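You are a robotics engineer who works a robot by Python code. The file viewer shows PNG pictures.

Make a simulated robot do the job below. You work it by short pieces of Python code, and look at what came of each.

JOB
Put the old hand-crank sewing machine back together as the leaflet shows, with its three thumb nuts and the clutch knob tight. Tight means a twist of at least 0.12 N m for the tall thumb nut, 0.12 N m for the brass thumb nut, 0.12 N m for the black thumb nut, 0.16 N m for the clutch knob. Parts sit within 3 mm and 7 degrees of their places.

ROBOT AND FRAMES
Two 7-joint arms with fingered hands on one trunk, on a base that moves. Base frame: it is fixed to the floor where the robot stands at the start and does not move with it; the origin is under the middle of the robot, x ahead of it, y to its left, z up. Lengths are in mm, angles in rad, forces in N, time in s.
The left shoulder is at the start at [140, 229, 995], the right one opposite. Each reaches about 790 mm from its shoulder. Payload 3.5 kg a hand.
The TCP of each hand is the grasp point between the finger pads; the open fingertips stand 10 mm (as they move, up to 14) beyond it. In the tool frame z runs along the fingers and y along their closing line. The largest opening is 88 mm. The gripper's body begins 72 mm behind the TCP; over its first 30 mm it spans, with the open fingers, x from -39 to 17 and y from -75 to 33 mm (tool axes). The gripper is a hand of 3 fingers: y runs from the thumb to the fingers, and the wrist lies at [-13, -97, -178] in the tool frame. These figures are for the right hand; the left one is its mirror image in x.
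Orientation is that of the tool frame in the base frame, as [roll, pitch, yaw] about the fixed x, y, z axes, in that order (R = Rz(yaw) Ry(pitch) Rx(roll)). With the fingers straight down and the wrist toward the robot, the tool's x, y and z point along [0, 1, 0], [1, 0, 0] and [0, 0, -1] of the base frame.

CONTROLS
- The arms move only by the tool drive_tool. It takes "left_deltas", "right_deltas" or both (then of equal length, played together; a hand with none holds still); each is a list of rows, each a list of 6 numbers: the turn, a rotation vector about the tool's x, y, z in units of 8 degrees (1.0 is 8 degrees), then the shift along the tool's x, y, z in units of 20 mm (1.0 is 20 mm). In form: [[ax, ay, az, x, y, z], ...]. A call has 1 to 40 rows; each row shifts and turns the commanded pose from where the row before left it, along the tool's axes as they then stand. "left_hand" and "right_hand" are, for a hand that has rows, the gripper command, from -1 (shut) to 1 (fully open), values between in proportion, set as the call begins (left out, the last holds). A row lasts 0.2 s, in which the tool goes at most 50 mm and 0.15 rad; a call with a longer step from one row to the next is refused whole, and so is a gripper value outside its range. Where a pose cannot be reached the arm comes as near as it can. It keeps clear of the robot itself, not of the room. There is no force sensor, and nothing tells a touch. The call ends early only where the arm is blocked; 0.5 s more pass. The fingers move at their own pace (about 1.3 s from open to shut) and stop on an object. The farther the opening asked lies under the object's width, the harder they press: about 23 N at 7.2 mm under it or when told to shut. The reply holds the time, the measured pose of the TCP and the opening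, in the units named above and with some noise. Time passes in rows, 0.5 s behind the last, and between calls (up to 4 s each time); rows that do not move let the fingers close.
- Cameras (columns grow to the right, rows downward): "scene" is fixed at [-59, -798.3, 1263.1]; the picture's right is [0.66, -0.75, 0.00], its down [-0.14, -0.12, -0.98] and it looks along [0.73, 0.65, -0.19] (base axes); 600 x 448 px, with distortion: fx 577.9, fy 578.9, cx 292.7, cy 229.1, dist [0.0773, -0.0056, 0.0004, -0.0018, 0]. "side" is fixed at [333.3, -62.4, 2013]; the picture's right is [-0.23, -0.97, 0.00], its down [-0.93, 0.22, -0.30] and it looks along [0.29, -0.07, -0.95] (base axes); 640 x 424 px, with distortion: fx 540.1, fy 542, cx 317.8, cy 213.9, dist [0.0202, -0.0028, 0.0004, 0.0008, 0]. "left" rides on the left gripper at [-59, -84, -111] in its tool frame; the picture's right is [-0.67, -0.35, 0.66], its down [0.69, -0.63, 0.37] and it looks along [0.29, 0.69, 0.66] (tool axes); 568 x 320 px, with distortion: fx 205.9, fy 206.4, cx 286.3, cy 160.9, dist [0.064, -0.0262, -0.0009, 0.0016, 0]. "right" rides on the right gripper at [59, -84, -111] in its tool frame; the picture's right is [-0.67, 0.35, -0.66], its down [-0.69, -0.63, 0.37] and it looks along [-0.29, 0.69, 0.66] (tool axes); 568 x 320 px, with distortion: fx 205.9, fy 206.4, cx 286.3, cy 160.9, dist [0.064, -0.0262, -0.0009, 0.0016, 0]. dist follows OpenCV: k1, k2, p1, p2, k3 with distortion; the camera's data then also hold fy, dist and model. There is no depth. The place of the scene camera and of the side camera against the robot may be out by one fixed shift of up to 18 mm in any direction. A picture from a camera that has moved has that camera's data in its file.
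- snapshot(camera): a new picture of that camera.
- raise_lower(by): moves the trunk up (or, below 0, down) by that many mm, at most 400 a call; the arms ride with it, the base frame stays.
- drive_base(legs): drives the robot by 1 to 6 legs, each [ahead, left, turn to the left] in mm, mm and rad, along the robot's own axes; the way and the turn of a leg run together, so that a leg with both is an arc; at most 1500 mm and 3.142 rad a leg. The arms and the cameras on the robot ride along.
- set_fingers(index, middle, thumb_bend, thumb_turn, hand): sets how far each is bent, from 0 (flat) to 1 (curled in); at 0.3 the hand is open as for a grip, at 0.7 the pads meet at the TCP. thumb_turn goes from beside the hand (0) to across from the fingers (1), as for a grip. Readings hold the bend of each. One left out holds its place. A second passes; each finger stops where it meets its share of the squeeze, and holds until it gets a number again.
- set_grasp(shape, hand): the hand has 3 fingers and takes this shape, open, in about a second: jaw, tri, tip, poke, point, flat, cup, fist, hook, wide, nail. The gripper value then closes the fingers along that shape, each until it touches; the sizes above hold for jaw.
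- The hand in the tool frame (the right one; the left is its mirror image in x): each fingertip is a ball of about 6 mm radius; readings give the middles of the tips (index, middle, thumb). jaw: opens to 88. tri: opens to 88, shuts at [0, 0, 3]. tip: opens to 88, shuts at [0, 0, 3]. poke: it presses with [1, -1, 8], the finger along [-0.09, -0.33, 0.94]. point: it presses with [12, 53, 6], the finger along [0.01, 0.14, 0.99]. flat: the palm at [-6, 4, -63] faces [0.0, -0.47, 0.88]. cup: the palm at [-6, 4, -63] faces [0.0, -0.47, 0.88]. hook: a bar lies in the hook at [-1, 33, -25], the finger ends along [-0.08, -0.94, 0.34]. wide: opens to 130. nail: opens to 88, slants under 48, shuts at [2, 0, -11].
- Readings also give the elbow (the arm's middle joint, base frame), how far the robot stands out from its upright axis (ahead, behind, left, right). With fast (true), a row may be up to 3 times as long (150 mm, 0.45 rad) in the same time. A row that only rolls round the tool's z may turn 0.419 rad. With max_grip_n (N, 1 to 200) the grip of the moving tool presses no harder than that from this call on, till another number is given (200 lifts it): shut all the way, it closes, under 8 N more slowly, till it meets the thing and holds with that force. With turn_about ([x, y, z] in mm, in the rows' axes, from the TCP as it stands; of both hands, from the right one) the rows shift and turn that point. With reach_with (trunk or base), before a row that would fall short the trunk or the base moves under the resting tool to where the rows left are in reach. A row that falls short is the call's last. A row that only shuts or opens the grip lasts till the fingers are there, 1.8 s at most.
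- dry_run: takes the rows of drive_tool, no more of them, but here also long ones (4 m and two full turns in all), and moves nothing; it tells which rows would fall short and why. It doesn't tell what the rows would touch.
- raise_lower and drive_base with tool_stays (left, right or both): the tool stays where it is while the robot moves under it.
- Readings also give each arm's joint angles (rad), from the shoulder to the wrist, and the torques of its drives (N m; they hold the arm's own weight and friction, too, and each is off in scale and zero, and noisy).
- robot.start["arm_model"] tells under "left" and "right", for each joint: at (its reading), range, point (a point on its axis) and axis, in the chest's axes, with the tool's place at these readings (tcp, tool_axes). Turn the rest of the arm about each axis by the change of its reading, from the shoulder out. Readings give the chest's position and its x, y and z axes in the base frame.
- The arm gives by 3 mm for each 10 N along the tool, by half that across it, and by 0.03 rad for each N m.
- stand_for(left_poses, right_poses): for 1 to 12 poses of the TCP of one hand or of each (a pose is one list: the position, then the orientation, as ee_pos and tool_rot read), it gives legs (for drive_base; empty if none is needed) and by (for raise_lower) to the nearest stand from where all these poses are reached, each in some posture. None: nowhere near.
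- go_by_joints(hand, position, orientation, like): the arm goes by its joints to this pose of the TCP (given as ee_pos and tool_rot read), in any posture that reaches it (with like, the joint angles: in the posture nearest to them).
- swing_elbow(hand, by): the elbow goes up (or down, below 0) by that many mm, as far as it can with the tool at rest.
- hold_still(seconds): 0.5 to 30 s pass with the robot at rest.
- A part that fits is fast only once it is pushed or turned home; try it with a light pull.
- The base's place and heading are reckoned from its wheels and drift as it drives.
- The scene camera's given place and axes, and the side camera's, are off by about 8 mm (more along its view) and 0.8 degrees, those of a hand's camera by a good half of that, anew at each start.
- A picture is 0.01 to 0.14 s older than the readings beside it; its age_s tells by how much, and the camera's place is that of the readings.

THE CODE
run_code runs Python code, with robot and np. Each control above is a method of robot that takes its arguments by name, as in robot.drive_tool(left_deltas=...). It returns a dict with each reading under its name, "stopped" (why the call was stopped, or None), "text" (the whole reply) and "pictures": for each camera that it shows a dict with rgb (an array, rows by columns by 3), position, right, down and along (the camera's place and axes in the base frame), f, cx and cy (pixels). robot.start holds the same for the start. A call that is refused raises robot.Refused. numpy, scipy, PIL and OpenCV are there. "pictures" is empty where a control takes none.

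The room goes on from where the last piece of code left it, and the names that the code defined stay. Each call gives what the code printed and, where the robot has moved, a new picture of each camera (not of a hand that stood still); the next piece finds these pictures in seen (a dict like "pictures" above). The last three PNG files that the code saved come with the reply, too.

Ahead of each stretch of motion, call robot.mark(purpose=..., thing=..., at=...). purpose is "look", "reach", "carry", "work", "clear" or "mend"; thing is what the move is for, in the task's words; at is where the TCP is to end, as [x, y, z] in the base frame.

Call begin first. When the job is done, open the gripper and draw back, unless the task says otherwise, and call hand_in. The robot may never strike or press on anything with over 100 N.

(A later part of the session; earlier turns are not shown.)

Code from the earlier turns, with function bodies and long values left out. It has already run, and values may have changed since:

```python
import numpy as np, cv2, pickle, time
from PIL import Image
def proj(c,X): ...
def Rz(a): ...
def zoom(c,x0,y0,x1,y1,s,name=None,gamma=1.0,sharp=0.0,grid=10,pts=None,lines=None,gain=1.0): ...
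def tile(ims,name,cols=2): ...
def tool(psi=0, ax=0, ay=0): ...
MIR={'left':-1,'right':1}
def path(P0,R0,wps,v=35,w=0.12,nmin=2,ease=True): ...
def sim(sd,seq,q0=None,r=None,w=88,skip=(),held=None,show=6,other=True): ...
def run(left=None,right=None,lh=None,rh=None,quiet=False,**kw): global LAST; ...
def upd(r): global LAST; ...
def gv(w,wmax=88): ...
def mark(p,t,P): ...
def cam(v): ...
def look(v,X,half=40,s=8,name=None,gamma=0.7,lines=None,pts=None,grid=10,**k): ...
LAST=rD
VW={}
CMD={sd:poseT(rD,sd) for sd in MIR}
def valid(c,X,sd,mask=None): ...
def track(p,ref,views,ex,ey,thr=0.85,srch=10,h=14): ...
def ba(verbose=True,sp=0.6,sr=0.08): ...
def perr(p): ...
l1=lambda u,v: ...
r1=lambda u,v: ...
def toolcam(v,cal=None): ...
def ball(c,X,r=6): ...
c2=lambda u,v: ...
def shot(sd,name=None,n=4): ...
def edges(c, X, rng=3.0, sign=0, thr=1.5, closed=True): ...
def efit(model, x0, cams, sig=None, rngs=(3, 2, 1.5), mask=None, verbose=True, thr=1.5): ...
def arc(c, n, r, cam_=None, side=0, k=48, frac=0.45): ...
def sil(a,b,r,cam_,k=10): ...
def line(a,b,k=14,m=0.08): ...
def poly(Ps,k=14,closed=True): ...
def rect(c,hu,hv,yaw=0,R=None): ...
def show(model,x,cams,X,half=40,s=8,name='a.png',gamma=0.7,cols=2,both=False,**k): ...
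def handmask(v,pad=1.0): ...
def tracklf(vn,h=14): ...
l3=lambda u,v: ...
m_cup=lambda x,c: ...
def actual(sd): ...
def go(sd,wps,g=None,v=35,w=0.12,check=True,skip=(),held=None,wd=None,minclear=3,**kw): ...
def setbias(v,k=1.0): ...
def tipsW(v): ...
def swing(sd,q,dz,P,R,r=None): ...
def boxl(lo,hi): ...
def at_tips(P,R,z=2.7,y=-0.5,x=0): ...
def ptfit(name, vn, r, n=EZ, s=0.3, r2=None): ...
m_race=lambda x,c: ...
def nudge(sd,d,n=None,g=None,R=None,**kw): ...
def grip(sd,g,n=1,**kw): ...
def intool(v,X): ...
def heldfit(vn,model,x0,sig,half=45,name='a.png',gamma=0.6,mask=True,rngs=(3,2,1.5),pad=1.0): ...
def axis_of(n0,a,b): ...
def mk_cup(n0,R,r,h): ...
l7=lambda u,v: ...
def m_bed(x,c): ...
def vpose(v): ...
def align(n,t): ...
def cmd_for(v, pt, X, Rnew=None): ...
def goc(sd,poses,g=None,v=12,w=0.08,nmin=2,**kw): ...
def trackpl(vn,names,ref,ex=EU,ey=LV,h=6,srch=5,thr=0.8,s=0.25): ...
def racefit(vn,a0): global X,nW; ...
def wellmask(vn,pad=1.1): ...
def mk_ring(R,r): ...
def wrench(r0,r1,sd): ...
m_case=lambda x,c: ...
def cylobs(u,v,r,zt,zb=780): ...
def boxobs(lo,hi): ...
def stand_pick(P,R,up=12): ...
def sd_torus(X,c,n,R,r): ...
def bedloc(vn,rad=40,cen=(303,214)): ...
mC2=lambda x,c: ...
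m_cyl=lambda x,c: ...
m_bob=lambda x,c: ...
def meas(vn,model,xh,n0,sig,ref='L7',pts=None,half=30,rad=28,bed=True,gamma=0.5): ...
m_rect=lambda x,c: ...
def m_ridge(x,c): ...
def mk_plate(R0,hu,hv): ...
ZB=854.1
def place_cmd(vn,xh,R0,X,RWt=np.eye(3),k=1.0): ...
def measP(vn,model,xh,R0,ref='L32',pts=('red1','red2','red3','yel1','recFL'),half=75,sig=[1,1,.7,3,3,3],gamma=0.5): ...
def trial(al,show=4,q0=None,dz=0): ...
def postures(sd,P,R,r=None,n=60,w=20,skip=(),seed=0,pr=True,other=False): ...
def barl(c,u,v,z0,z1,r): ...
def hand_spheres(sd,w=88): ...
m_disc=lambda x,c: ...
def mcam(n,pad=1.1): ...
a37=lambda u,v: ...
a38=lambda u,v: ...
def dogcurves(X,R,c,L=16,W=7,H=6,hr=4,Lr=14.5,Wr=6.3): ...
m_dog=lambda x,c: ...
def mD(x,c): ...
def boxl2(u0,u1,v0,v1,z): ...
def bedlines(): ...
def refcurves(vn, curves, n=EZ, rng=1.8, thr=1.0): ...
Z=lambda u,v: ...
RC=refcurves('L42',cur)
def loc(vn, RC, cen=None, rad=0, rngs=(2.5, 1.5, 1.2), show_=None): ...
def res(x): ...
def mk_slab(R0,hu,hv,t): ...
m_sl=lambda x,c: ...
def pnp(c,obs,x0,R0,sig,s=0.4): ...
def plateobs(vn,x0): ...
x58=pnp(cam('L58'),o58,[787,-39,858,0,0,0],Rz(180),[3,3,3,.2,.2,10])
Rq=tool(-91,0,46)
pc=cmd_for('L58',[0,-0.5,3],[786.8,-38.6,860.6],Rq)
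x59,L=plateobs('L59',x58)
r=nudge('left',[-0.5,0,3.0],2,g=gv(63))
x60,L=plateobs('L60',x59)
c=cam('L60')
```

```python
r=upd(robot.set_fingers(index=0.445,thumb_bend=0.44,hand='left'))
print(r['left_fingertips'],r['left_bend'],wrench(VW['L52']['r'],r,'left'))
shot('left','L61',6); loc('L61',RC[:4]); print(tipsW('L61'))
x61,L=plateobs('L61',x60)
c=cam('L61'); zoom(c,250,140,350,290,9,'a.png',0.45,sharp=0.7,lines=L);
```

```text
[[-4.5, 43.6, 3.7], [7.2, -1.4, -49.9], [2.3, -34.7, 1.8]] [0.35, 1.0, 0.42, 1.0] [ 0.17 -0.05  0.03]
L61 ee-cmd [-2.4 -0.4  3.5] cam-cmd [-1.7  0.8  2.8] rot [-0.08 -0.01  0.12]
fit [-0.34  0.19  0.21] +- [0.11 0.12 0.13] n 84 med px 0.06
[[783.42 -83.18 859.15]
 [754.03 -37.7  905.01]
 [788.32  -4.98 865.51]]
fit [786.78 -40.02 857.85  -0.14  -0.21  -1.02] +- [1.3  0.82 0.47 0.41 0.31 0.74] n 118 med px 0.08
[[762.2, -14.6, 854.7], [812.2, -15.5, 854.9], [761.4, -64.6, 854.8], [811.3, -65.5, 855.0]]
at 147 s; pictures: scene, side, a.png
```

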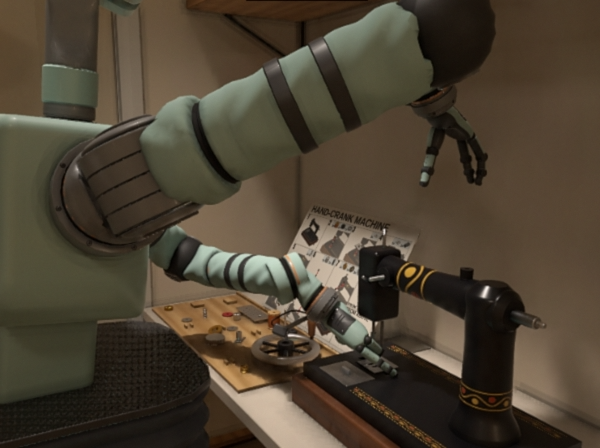

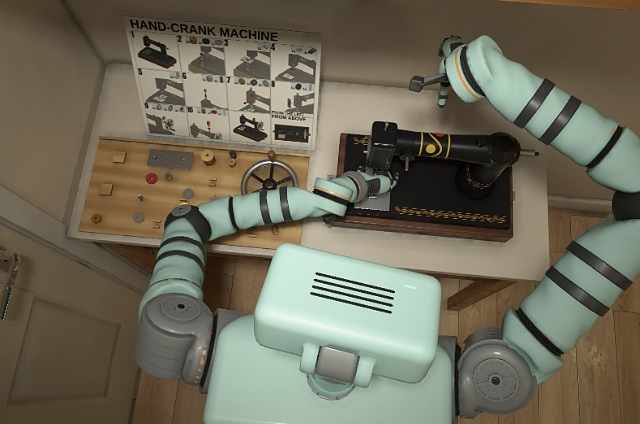

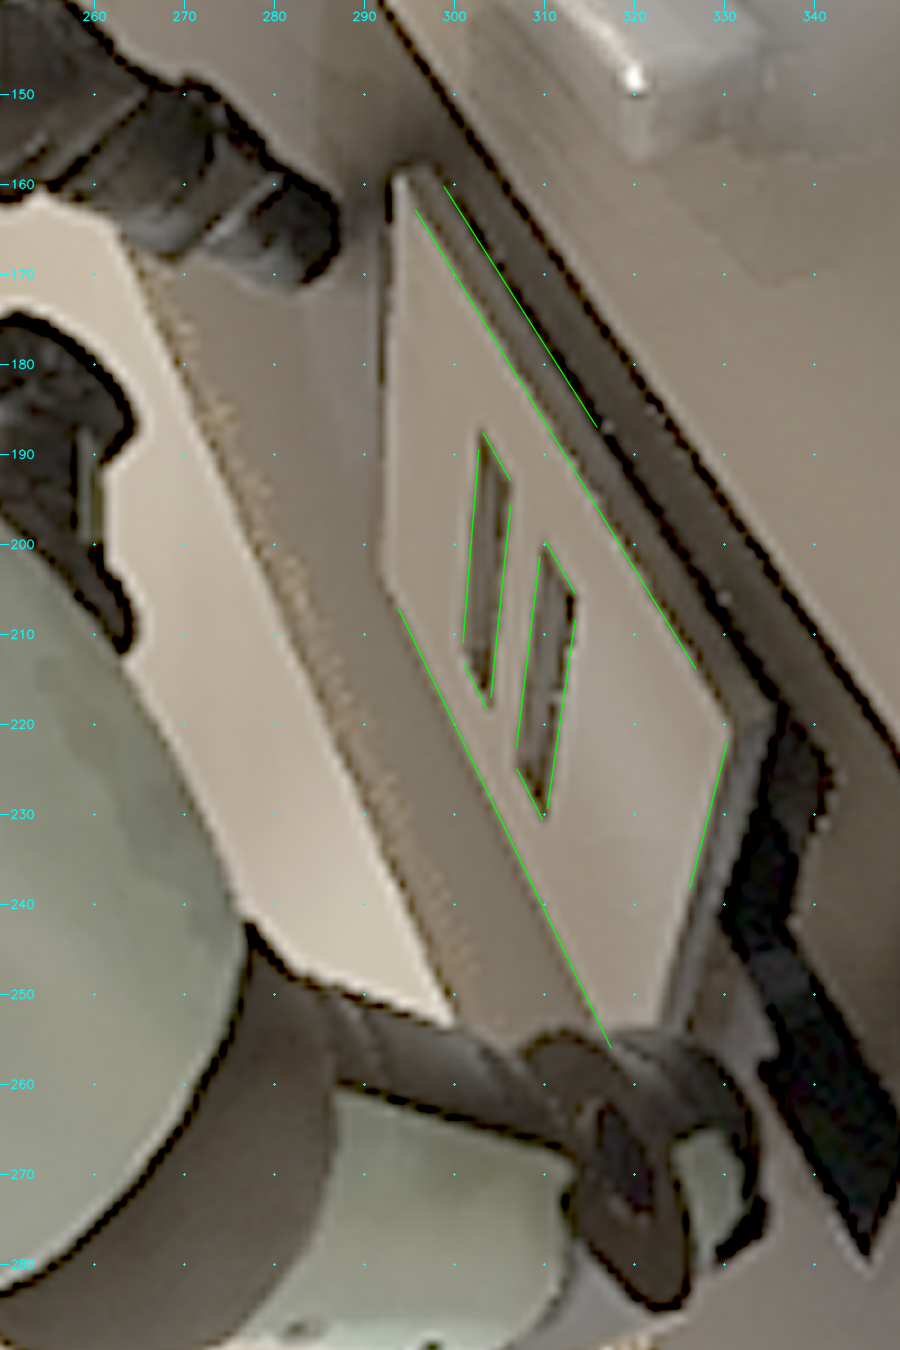

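```python
r=upd(robot.set_fingers(index=0.45,hand='left'))
print(r['left_fingertips'],r['left_bend'],wrench(VW['L52']['r'],r,'left'))
shot('left','L62',6); loc('L62',RC[:4]); print(tipsW('L62'))
x62,L=plateobs('L62',x61)
c=cam('L62'); zoom(c,250,140,350,290,7,'a.png',0.45,sharp=0.7,lines=L);
```

```text
[[-5.7, 33.9, 4.1], [7.2, -1.4, -49.9], [2.3, -34.7, 1.8]] [0.44, 1.0, 0.43, 1.0] [ 1.05 -4.15  4.57]
L62 ee-cmd [-2.3 -1.2  5.8] cam-cmd [-1.5 -2.4  5.2] rot [-0.46 -0.12  0.  ]
fit [ 0.62 -0.29  0.19] +- [0.12 0.12 0.13] n 84 med px 0.10
[[782.23 -75.04 860.63]
 [753.2  -38.9  907.31]
 [787.62  -6.51 867.66]]
fit [786.78 -40.11 857.86  -0.05  -0.25  -1.  ] +- [1.31 0.81 0.49 0.44 0.33 0.71] n 116 med px 0.08
[[762.2, -14.7, 854.7], [812.2, -15.6, 854.9], [761.4, -64.7, 854.8], [811.3, -65.6, 855.0]]
at 148 s; pictures: scene, left, side, a.png
```

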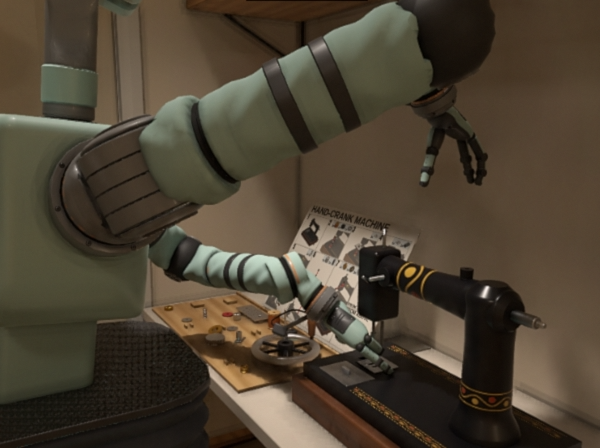

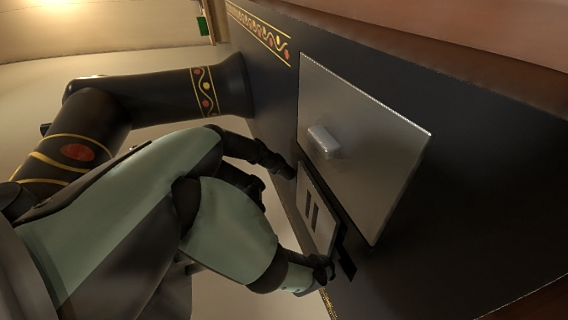

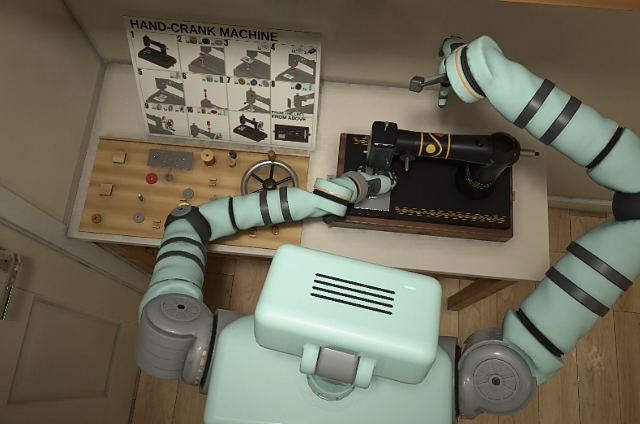

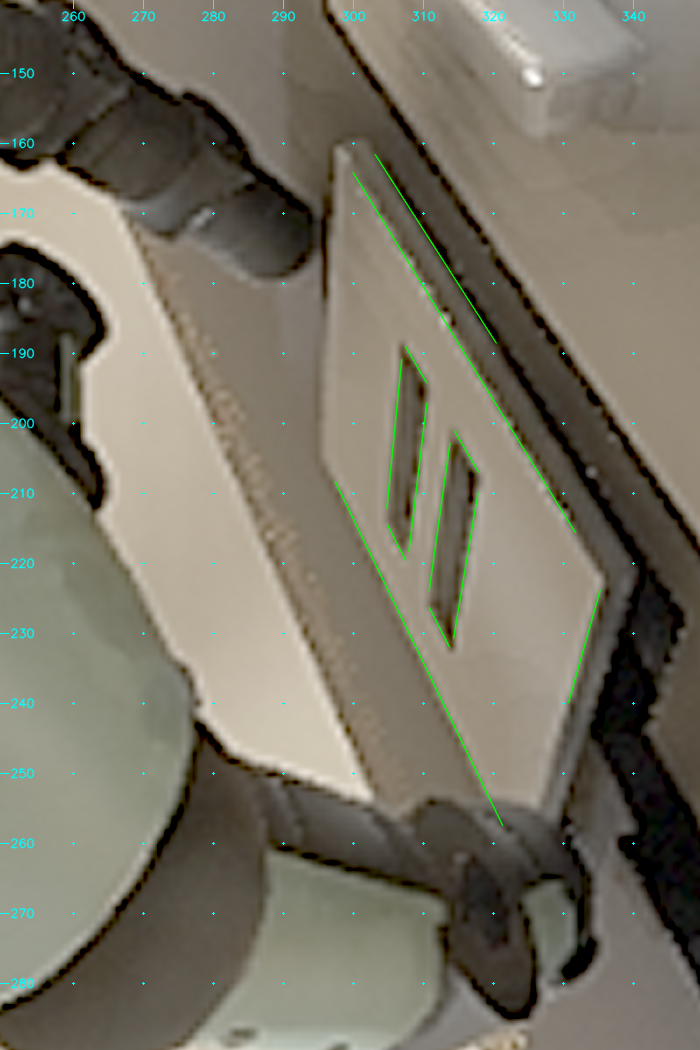

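```python
P0,R0_=CMD['left']
r=run(left=[(P0+[-3,0,5],R0_),(P0+[-11,0,10],R0_),(P0+[-14,0,11],R0_)])
r=upd(robot.set_grasp(shape='tip',hand='left')); print(r['left_fingertips'],r['left_bend'],r['left_width'])
P0,R0_=CMD['left']
r=run(left=[(P0+[1,0,-0.5],R0_),(P0+[4,0,-2],R0_),(P0+[8,0,-4],R0_),(P0+[12,0,-8],R0_)],lh=gv(57))
print(r['left_fingertips'],r['left_bend'],wrench(VW['L52']['r'],r,'left'))
shot('left','L63',6); loc('L63',RC[:4]); print(tipsW('L63'))
x63,L=plateobs('L63',x62)
c=cam('L63'); zoom(c,250,140,350,290,7,'a.png',0.45,sharp=0.7,lines=L);
```

```text
NOTE ["left joints allow a turn about the tool's z of: [4.887, -1.047]"]
left P [769.7 -40.  875.4] err [-2.8 -0.4  2.3] rot [-0.1 -0.   0.1] w 50.9 q [ 0.83  0.42 -1.06  1.84  0.55 -1.07 -0.04] elb [577. 335. 983.] stop None
[[-1.1, 49.0, 2.4], [6.9, -3.7, -40.0], [-0.1, -49.6, 0.4]] [0.32, 0.93, 0.33, 0.97] 82.4
NOTE ["left joints allow a turn about the tool's z of: [4.887, -1.047]"]
left P [781.3 -39.2 867.2] err [-3.2  0.5  2.1] rot [-0.1 -0.   0.1] w 63.3 q [ 0.84  0.42 -1.07  1.79  0.54 -1.02 -0.07] elb [579. 332. 984.] stop None
[[-0.1, 33.7, 3.4], [6.9, -3.7, -40.0], [-0.5, -38.7, 4.0]] [0.44, 0.93, 0.38, 0.99] [ 2.02 -2.15 -1.09]
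L63 ee-cmd [-3.2  0.5  2.1] cam-cmd [-2.8  0.1  1.2] rot [0.03 0.01 0.04]
fit [-0.09  0.02  0.34] +- [0.13 0.13 0.13] n 84 med px 0.07
[[783.26 -73.09 863.83]
 [757.82 -35.3  899.28]
 [784.91  -0.71 863.43]]
fit [787.06 -40.23 857.78  -0.01  -0.23  -1.27] +- [1.32 0.82 0.49 0.45 0.32 0.75] n 117 med px 0.07
[[762.6, -14.7, 854.7], [812.6, -15.8, 854.9], [761.5, -64.7, 854.7], [811.5, -65.8, 854.9]]
at 152 s; pictures: scene, left, side, a.png
```

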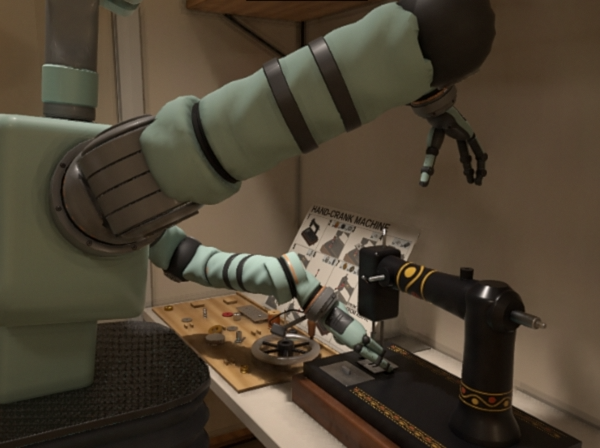

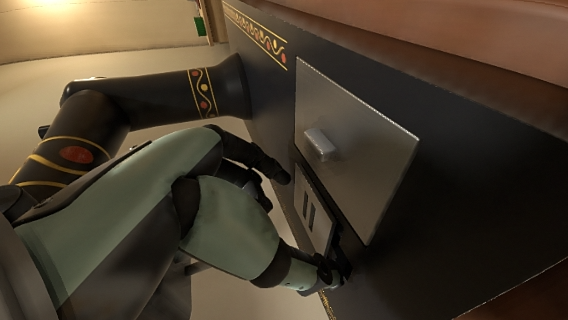

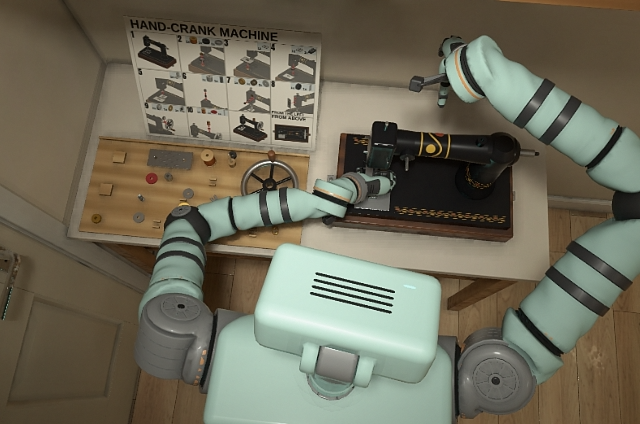

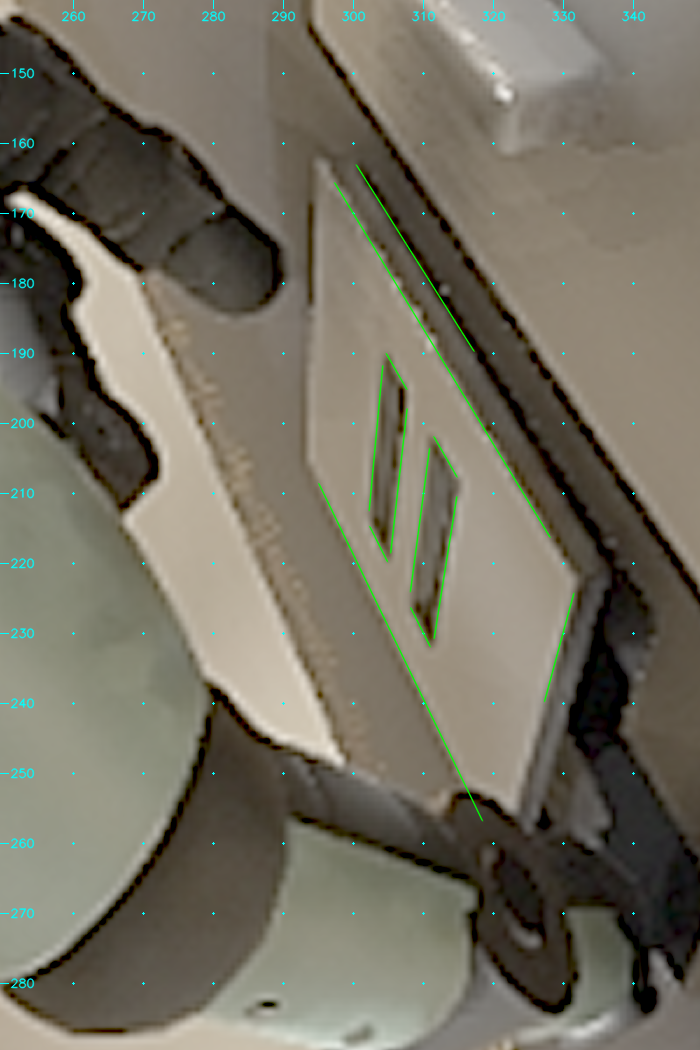

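```python
r=robot.snapshot(camera='left'); print({k:r[k] for k in ('clock','left_width','left_fingertips','left_bend')}); upd(r)
shot('left','L63',6); loc('L63',RC[:4]); print(tipsW('L63'))
```

```text
Traceback (most recent call last):
  File "code132", line 1, in <module>
    r=robot.snapshot(camera='left'); print({k:r[k] for k in ('clock','left_width','left_fingertips','left_bend')}); upd(r)
                                              ~^^^
KeyError: 'clock'
at 152 s; pictures: none, as the robot has not moved
```

```python
print({k:v for k,v in r.items() if k!='pictures'}); print({k:v for k,v in r['pictures']['left'].items() if k!='rgb'})
import json; print(open('now.json').read()[:1500])
shot('left','L64',6)
Image.fromarray(np.hstack([zoom(cam('L63'),250,140,350,300,6,None,0.45),zoom(cam('L64'),250,140,350,300,6,None,0.45),zoom(cam('L49'),250,140,350,300,6,None,0.6)])).save('a.png')
```

```text
{'stopped': None, 'text': 'taken', 'taken': ''}
{'position': array([ 641.9, -171.5,  901.8]), 'right': array([ 0.12,  0.33, -0.94]), 'down': array([0.91, 0.33, 0.24]), 'along': array([ 0.39, -0.88, -0.26]), 'f': 205.9, 'cx': 286.3, 'cy': 160.9, 'fy': 206.4, 'dist': array([ 0.06, -0.03, -0.  ,  0.  ,  0.  ]), 'model': 'radial', 'age_s': 0.025}
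{"scene": "pics/669_scene", "right": "pics/669_right", "left": "pics/669_left", "side": "pics/669_side"}
L64 ee-cmd [-3.2  0.5  2.1] cam-cmd [-2.8  0.1  1.2] rot [0.03 0.01 0.04]
at 152 s; pictures: a.png
```

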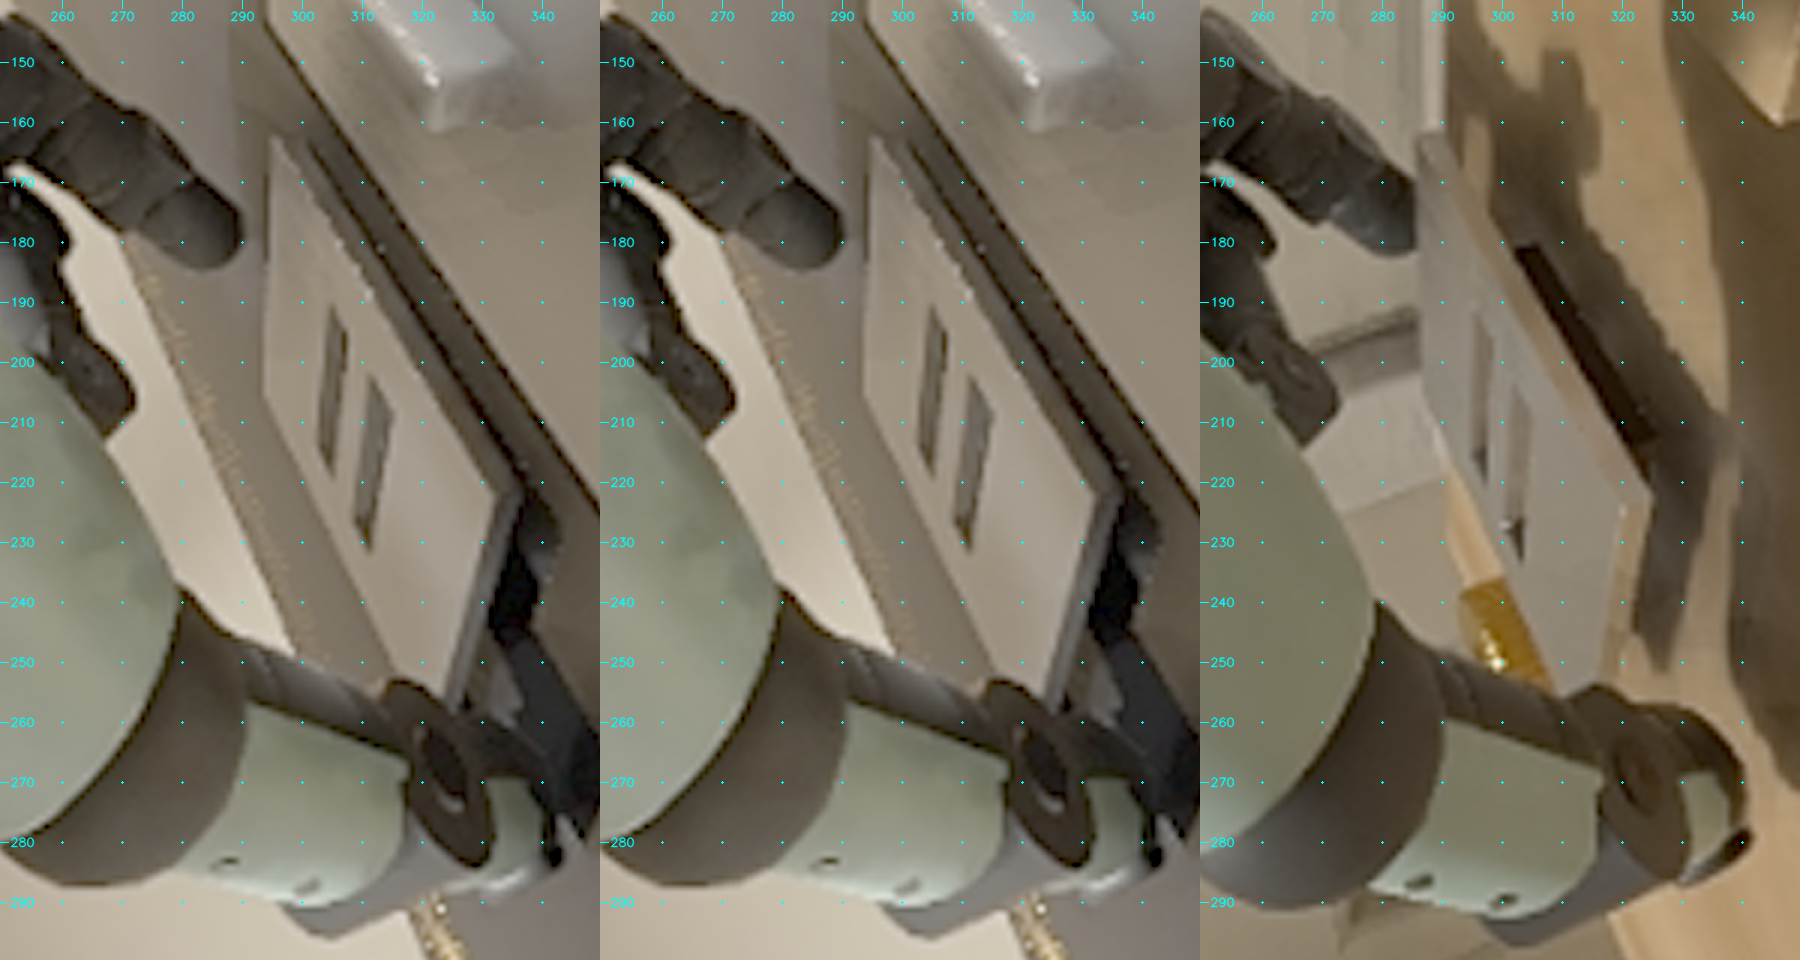

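```python
r=nudge('left',[2.7,-2.2,-4.0],3,g=gv(55))
print(r['left_fingertips'],r['left_bend'],wrench(VW['L52']['r'],r,'left'))
shot('left','L65',6); loc('L65',RC[:4]); print(tipsW('L65'))
x65,L=plateobs('L65',x63)
c=cam('L65'); zoom(c,250,140,350,290,7,'a.png',0.45,sharp=0.7,lines=L);
```

```text
NOTE ["left joints allow a turn about the tool's z of: [4.712, -1.047]"]
left P [784.8 -40.8 864.3] err [-2.3  1.   3.2] rot [-0.1  0.   0.1] w 54.1 q [ 0.84  0.41 -1.07  1.77  0.54 -1.   -0.08] elb [581. 332. 983.] stop None
[[0.2, 30.3, 3.9], [6.3, -2.5, -38.7], [0.4, -34.8, 2.9]] [0.48, 0.93, 0.44, 0.99] [0.46 1.26 1.28]
L65 ee-cmd [-2.3  1.   3.2] cam-cmd [-0.4  2.2  2.6] rot [-0.2  -0.15  0.12]
fit [1.07 0.74 0.97] +- [0.16 0.15 0.13] n 71 med px 0.09
[[787.12 -71.29 860.45]
 [761.39 -37.99 894.46]
 [787.8   -6.19 861.29]]
fit [787.23 -40.16 857.81  -0.05  -0.43  -0.88] +- [1.34 0.83 0.46 0.45 0.32 0.78] n 114 med px 0.09
[[762.6, -14.8, 854.6], [812.6, -15.5, 855.0], [761.9, -64.8, 854.6], [811.9, -65.5, 855.0]]
at 153 s; pictures: scene, left, side, a.png
```

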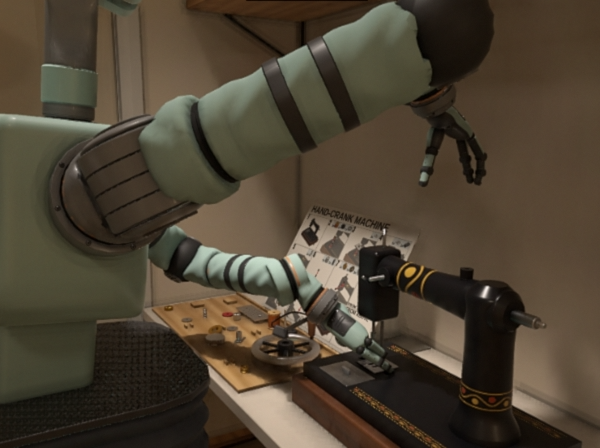

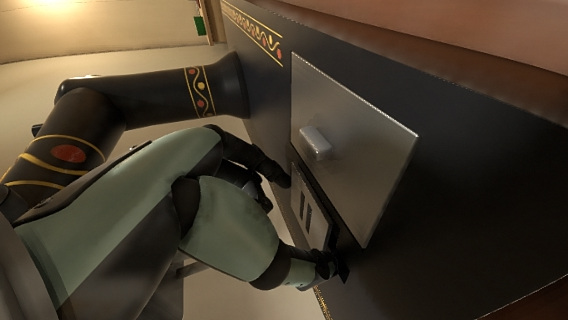

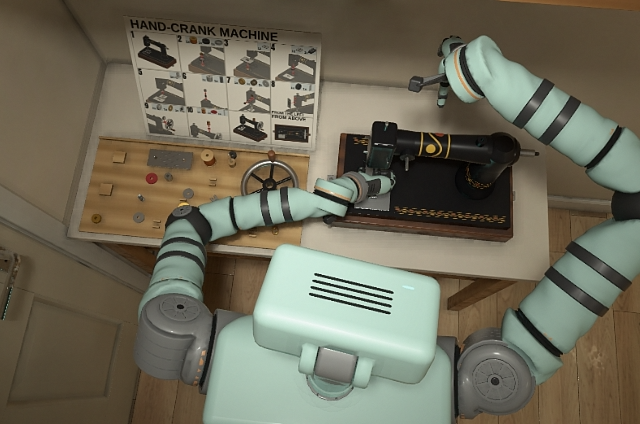

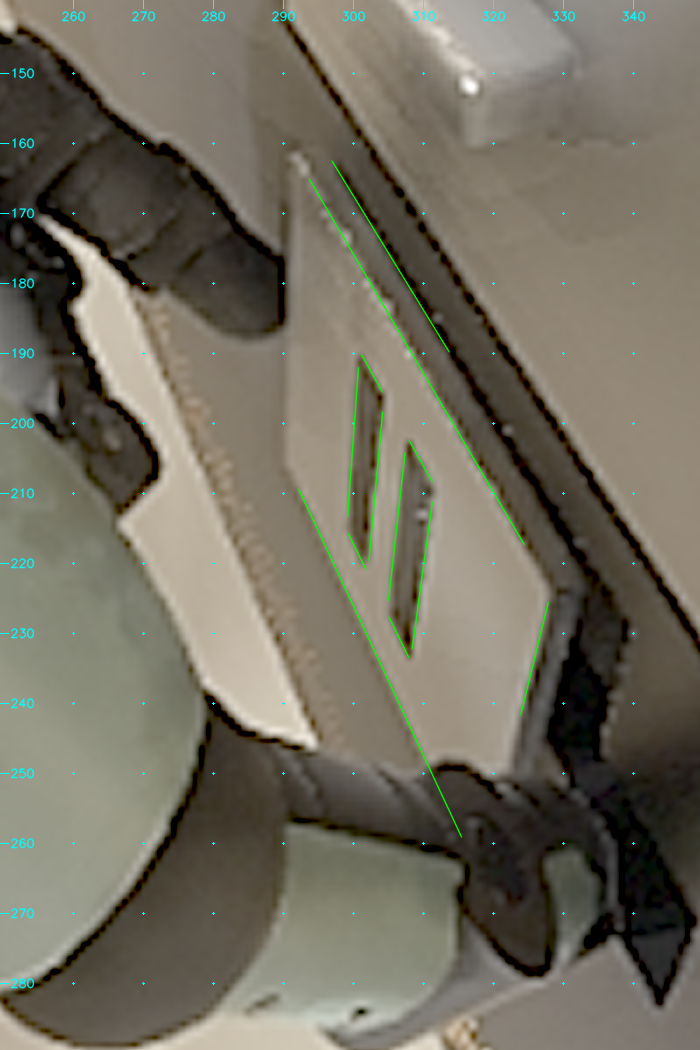

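```python
P0,R0_=CMD['left']
r=run(left=[(P0+[-0.2,0,-2.0],R0_)]*4,lh=-1,max_grip_n=3)
print(r['left_fingertips'],r['left_bend'],wrench(VW['L52']['r'],r,'left'))
shot('left','L66',6); loc('L66',RC[:4]); print(tipsW('L66'))
x66,L=plateobs('L66',x65)
c=cam('L66'); zoom(c,250,140,350,290,7,'a.png',0.45,sharp=0.7,lines=L);
```

```text
NOTE ["left joints allow a turn about the tool's z of: [4.712, -1.047]"]
left P [785.1 -44.  862. ] err [-1.9 -2.2  2.9] rot [-0.1 -0.   0.1] w 45.7 q [ 0.84  0.4  -1.08  1.76  0.53 -1.   -0.08] elb [577. 326. 985.] stop None
[[-0.2, 26.3, 2.1], [7.0, -3.4, -44.4], [0.4, -32.1, 3.5]] [0.52, 0.96, 0.47, 1.0] [ 0.83 -0.74  1.23]
L66 ee-cmd [-1.9 -2.2  2.9] cam-cmd [-1.6 -1.1  1.5] rot [ 0.02 -0.06  0.04]
fit [-0.05  0.2  -0.19] +- [0.15 0.13 0.2 ] n 84 med px 0.21
[[786.14 -69.96 859.77]
 [758.41 -39.82 897.45]
 [788.77 -11.6  859.45]]
fit [787.08 -41.22 857.6    0.04  -0.26  -1.51] +- [1.36 0.84 0.46 0.48 0.33 0.75] n 109 med px 0.08
[[762.8, -15.6, 854.5], [812.7, -16.9, 854.7], [761.4, -65.6, 854.5], [811.4, -66.9, 854.7]]
at 154 s; pictures: scene, left, side, a.png
```

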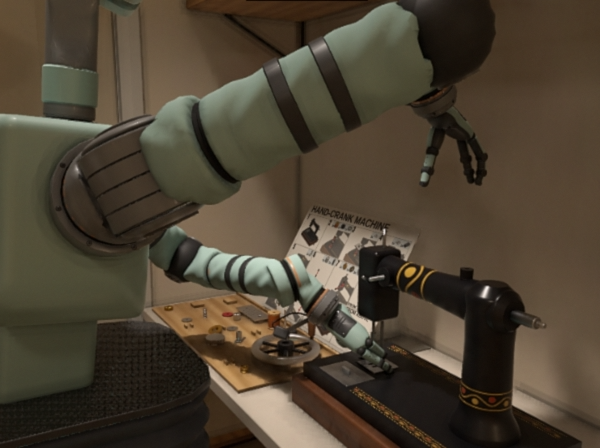

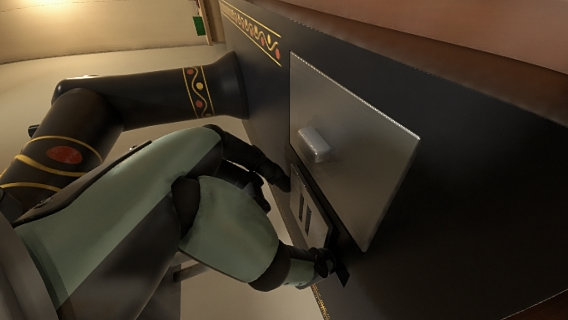

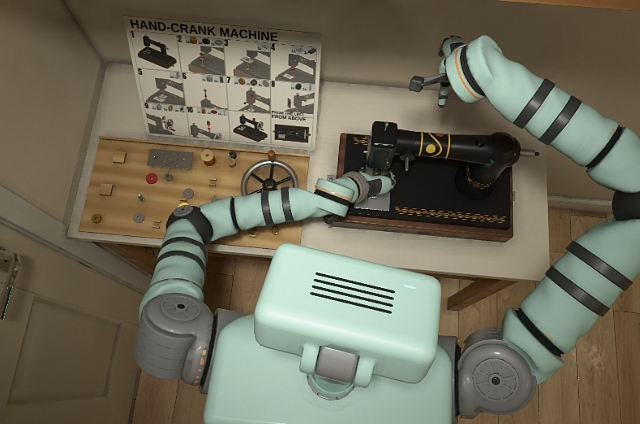

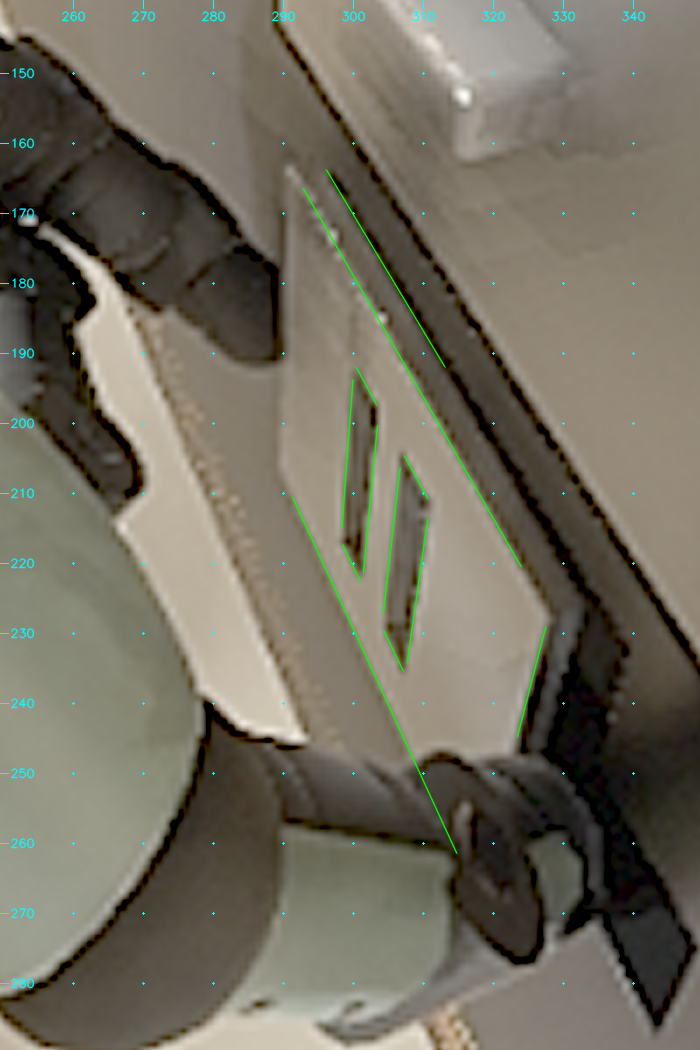

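```python
P0,R0_=CMD['left']; Pa,Ra=vpose('L66'); b=Pa-P0; O=x66[:3]*[1,1,0]
seq=[(O+Rz(1.5*k)@(Pa-O)+np.array([0.1,4.0,0])*k-b,Rz(1.5*k)@R0_) for k in (0.33,0.67,1.0)]
r=run(left=seq)
print(r['left_fingertips'],r['left_bend'],wrench(VW['L52']['r'],r,'left'))
shot('left','L67',6); loc('L67',RC[:4]); print(tipsW('L67'))
P,R=vpose('L67'); xx=np.r_[P+R@Ra.T@(x66[:3]-Pa),0,0,0]
x67,L=plateobs('L67',xx)
c=cam('L67'); zoom(c,250,140,350,290,7,'a.png',0.45,sharp=0.7,lines=L+[(proj(c,boxl2(761.4,812.7,-61.5,-10.2,ZB)),(255,0,0))]);
```

```text
NOTE ["left joints allow a turn about the tool's z of: [4.887, -1.047]"]
left P [785.  -37.9 863. ] err [-2.2 -0.   3.9] rot [-0.1  0.1 -0.2] w 40.4 q [ 0.83  0.4  -1.07  1.77  0.52 -1.02 -0.06] elb [581. 332. 982.] stop None
[[0.1, 22.6, 2.4], [7.0, -3.4, -44.4], [0.3, -29.9, 3.3]] [0.55, 0.97, 0.48, 1.0] [ 1.59 -0.91  1.52]
L67 ee-cmd [-2.2 -0.   3.9] cam-cmd [-1.9 -0.3  2.5] rot [ 0.01 -0.04 -0.14]
fit [-0.19 -0.07  0.73] +- [0.12 0.13 0.12] n 84 med px 0.07
[[787.14 -60.53 859.86]
 [758.33 -34.74 897.52]
 [787.8   -8.03 859.56]]
fit [787.12 -36.13 857.04   0.78  -0.79   0.37] +- [1.52 1.01 0.52 0.7  0.46 1.35] n 85 med px 0.27
[[762.0, -11.3, 854.0], [812.0, -10.9, 854.7], [762.3, -61.2, 853.4], [812.3, -60.9, 854.0]]
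at 155 s; pictures: scene, left, side, a.png
```

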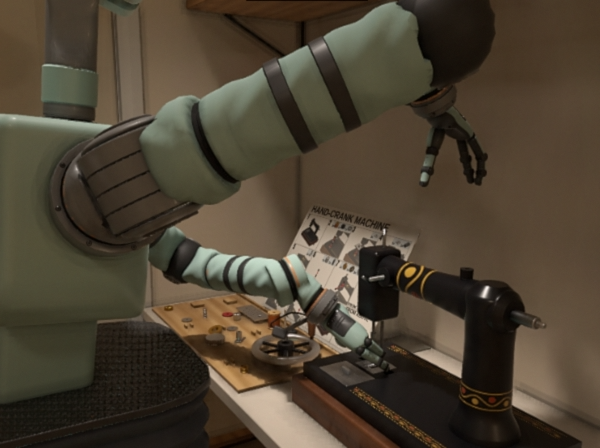

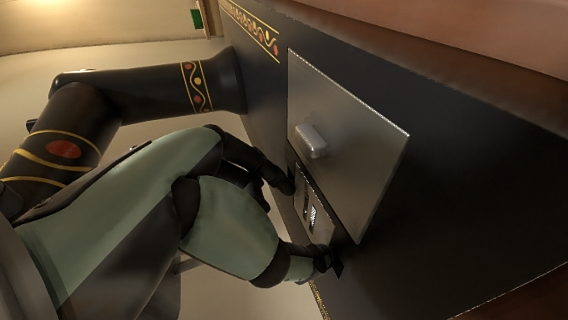

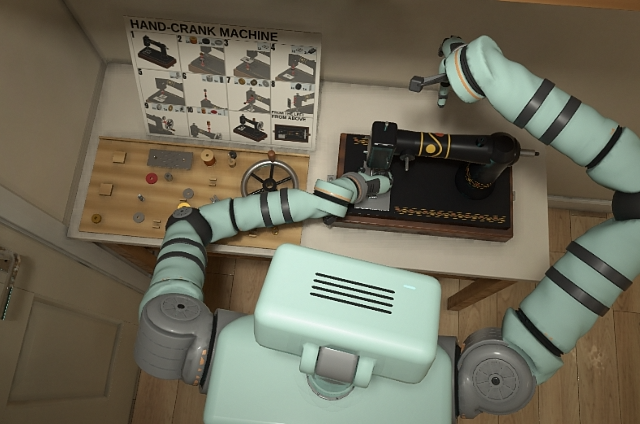

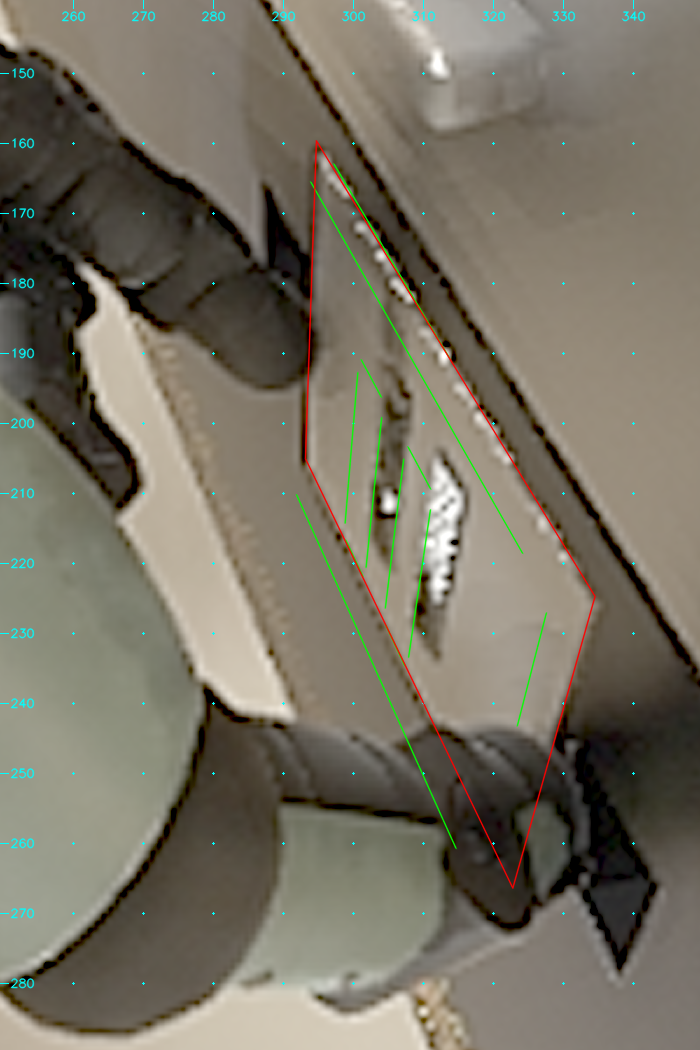

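```python
mark('clear','needle plate',[735,-10,895])
P0,R0_=CMD['left']
s_=path(P0,R0_,[(P0+[-3,0,6],R0_),(P0+[-30,10,22],tool(-88,0,46)),(P0+[-55,35,32],tool(-80,0,44))],v=18)
sim('left',[(p+[-2,0,3],R_) for p,R_ in s_],w=50,skip=('bed',))
r=run(left=s_,lh=gv(50),max_grip_n=10)
shot('left','L68',6); loc('L68',RC[:4])
zoom(cam('L68'),0,0,568,320,3,'a.png',0.5,grid=50)
d={n:np.linalg.norm(cam(n)['position']-[705,328,800]) for n in VW if VW[n]['sd'] in MIR}
print([(n,round(d[n]),proj(cam(n),[705,328,800]).round().tolist()) for n in sorted(d,key=d.get) if valid(cam(n),np.array([[705,328,800.]]),None).all()][:14])
```

```text
left 6 rows ikerr 0.1 q [ 0.68  0.41 -0.99  2.07  0.5  -1.43  0.18] elbow [541. 343. 954.] | fingers/bars 3@0, palm/head 9@0, upper/chest 14@0, fingers/head 14@0, tips/bars 23@2, tips/slideknob 25@4
NOTE ["left joints allow a turn about the tool's z of: [5.061, -1.396]"]
left P [732.6  -2.4 894.8] err [0.4 0.5 3.7] rot [0.1 0.  0.1] w 51.1 q [ 0.68  0.41 -1.    2.07  0.5  -1.43  0.18] elb [542. 344. 957.] stop None
L68 ee-cmd [0.4 0.5 3.7] cam-cmd [0.4 0.6 2.5] rot [ 0.05 -0.06 -0.07]
fit [0.38 0.19 1.08] +- [0.4  0.24 0.28] n 84 med px 0.07
[('L16', 122, [340.0, 301.0]), ('L15', 130, [352.0, 289.0]), ('L5', 201, [290.0, 51.0]), ('L24', 204, [247.0, 280.0]), ('L4', 205, [295.0, 59.0]), ('L3', 206, [497.0, 104.0]), ('L23', 207, [264.0, 281.0]), ('L6', 216, [317.0, 65.0]), ('L2', 509, [450.0, 305.0]), ('L1', 515, [415.0, 262.0]), ('R0', 604, [149.0, 104.0]), ('L0', 646, [394.0, 104.0])]
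at 157 s; pictures: scene, left, side, a.png
```

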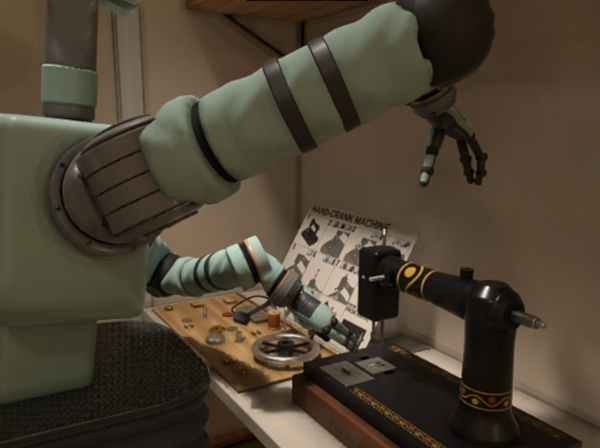

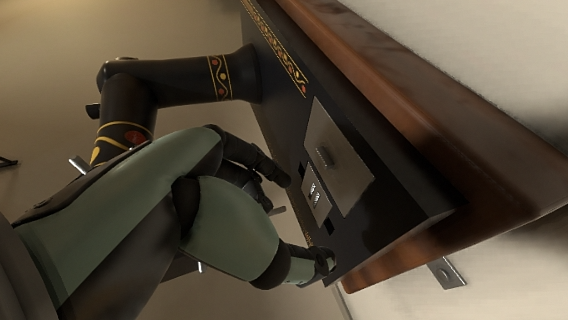

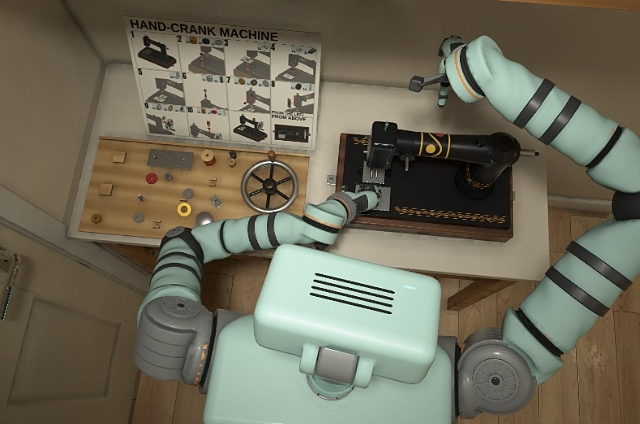

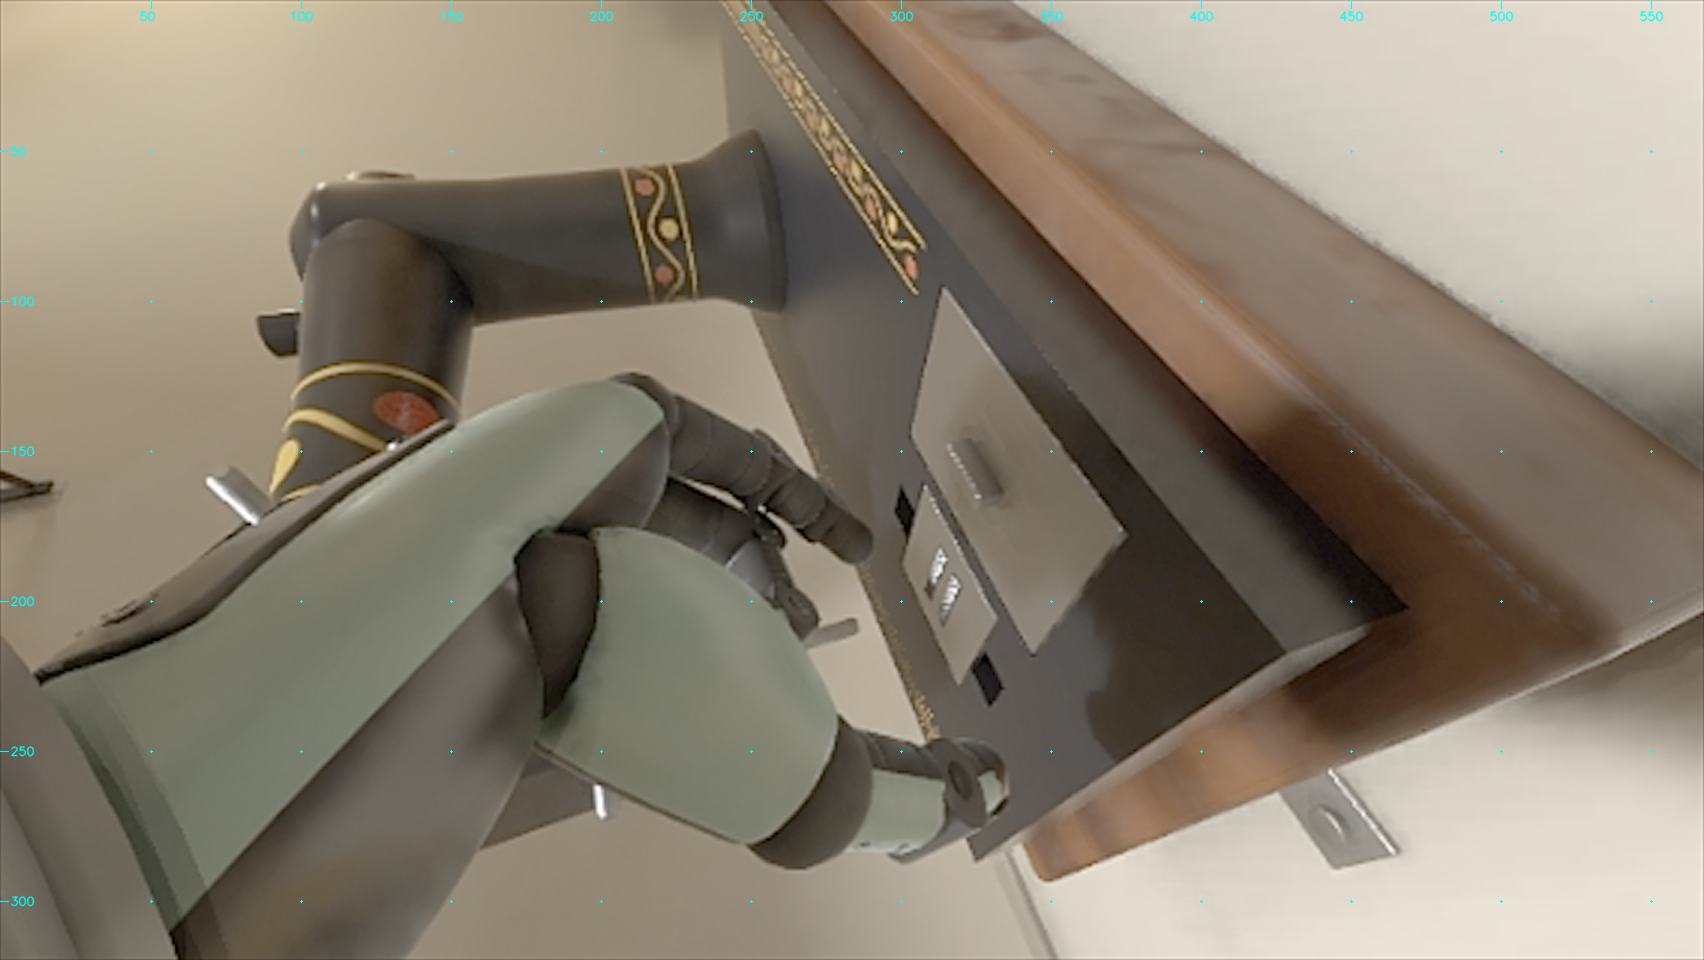

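```python
X=np.array([707,330,800.])
ims=[]
for n in ['L16','L15','L3','L5','L24','S0']:
    c=cam(n); h=int(np.clip(26*c['f']/((X-c['position'])@c['along']),14,45)); ims.append(look(c,X,h,300/h,None,0.6))
tile(ims,'a.png',3)
XB=np.array([796.5,-35.3,888])
vs=[]
for n in VW:
    c=cam(n); 
    if (XB-c['position'])@c['along']<20 or not valid(c,XB[None],None).all(): continue
    p=proj(c,XB).round().astype(int)
    if VW[n]['sd'] in MIR and handmask(n,0.9)[p[1],p[0]]: continue
    vs.append((n,round(np.linalg.norm(XB-c['position'])),round(np.degrees(np.arctan2(*(c['position']-XB)[[1,0]])))))
print(vs)
```

```text
[('R0', 530, 163), ('L1', 529, 120), ('R1', 414, -167), ('R2', 401, -139), ('S0', 1225, 169), ('C0', 1012, -130), ('S1', 1225, 169), ('S2', 1225, 169), ('C2', 1012, -130), ('L7', 187, 156), ('L8', 177, 154), ('Ct', 1012, -130), ('L9', 172, 154), ('L10', 173, 155), ('L11', 174, 155), ('L12', 185, 155), ('L13', 177, 155), ('L14', 193, 156), ('L17', 180, 155), ('L18', 181, 155), ('t', 176, 155), ('L19', 178, 155), ('L20', 177, 155), ('L21', 176, 155), ('L22', 188, 155), ('L25', 183, 155), ('L26', 181, 156), ('L27', 179, 156), ('L28', 195, 156), ('L32', 181, -158), ('L33', 178, -157), ('L34', 176, -157), ('L35', 178, -157), ('L36', 193, -159), ('C3', 1012, -130), ('S3', 1225, 169), ('L68', 212, 157)]
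at 157 s; pictures: a.png
```

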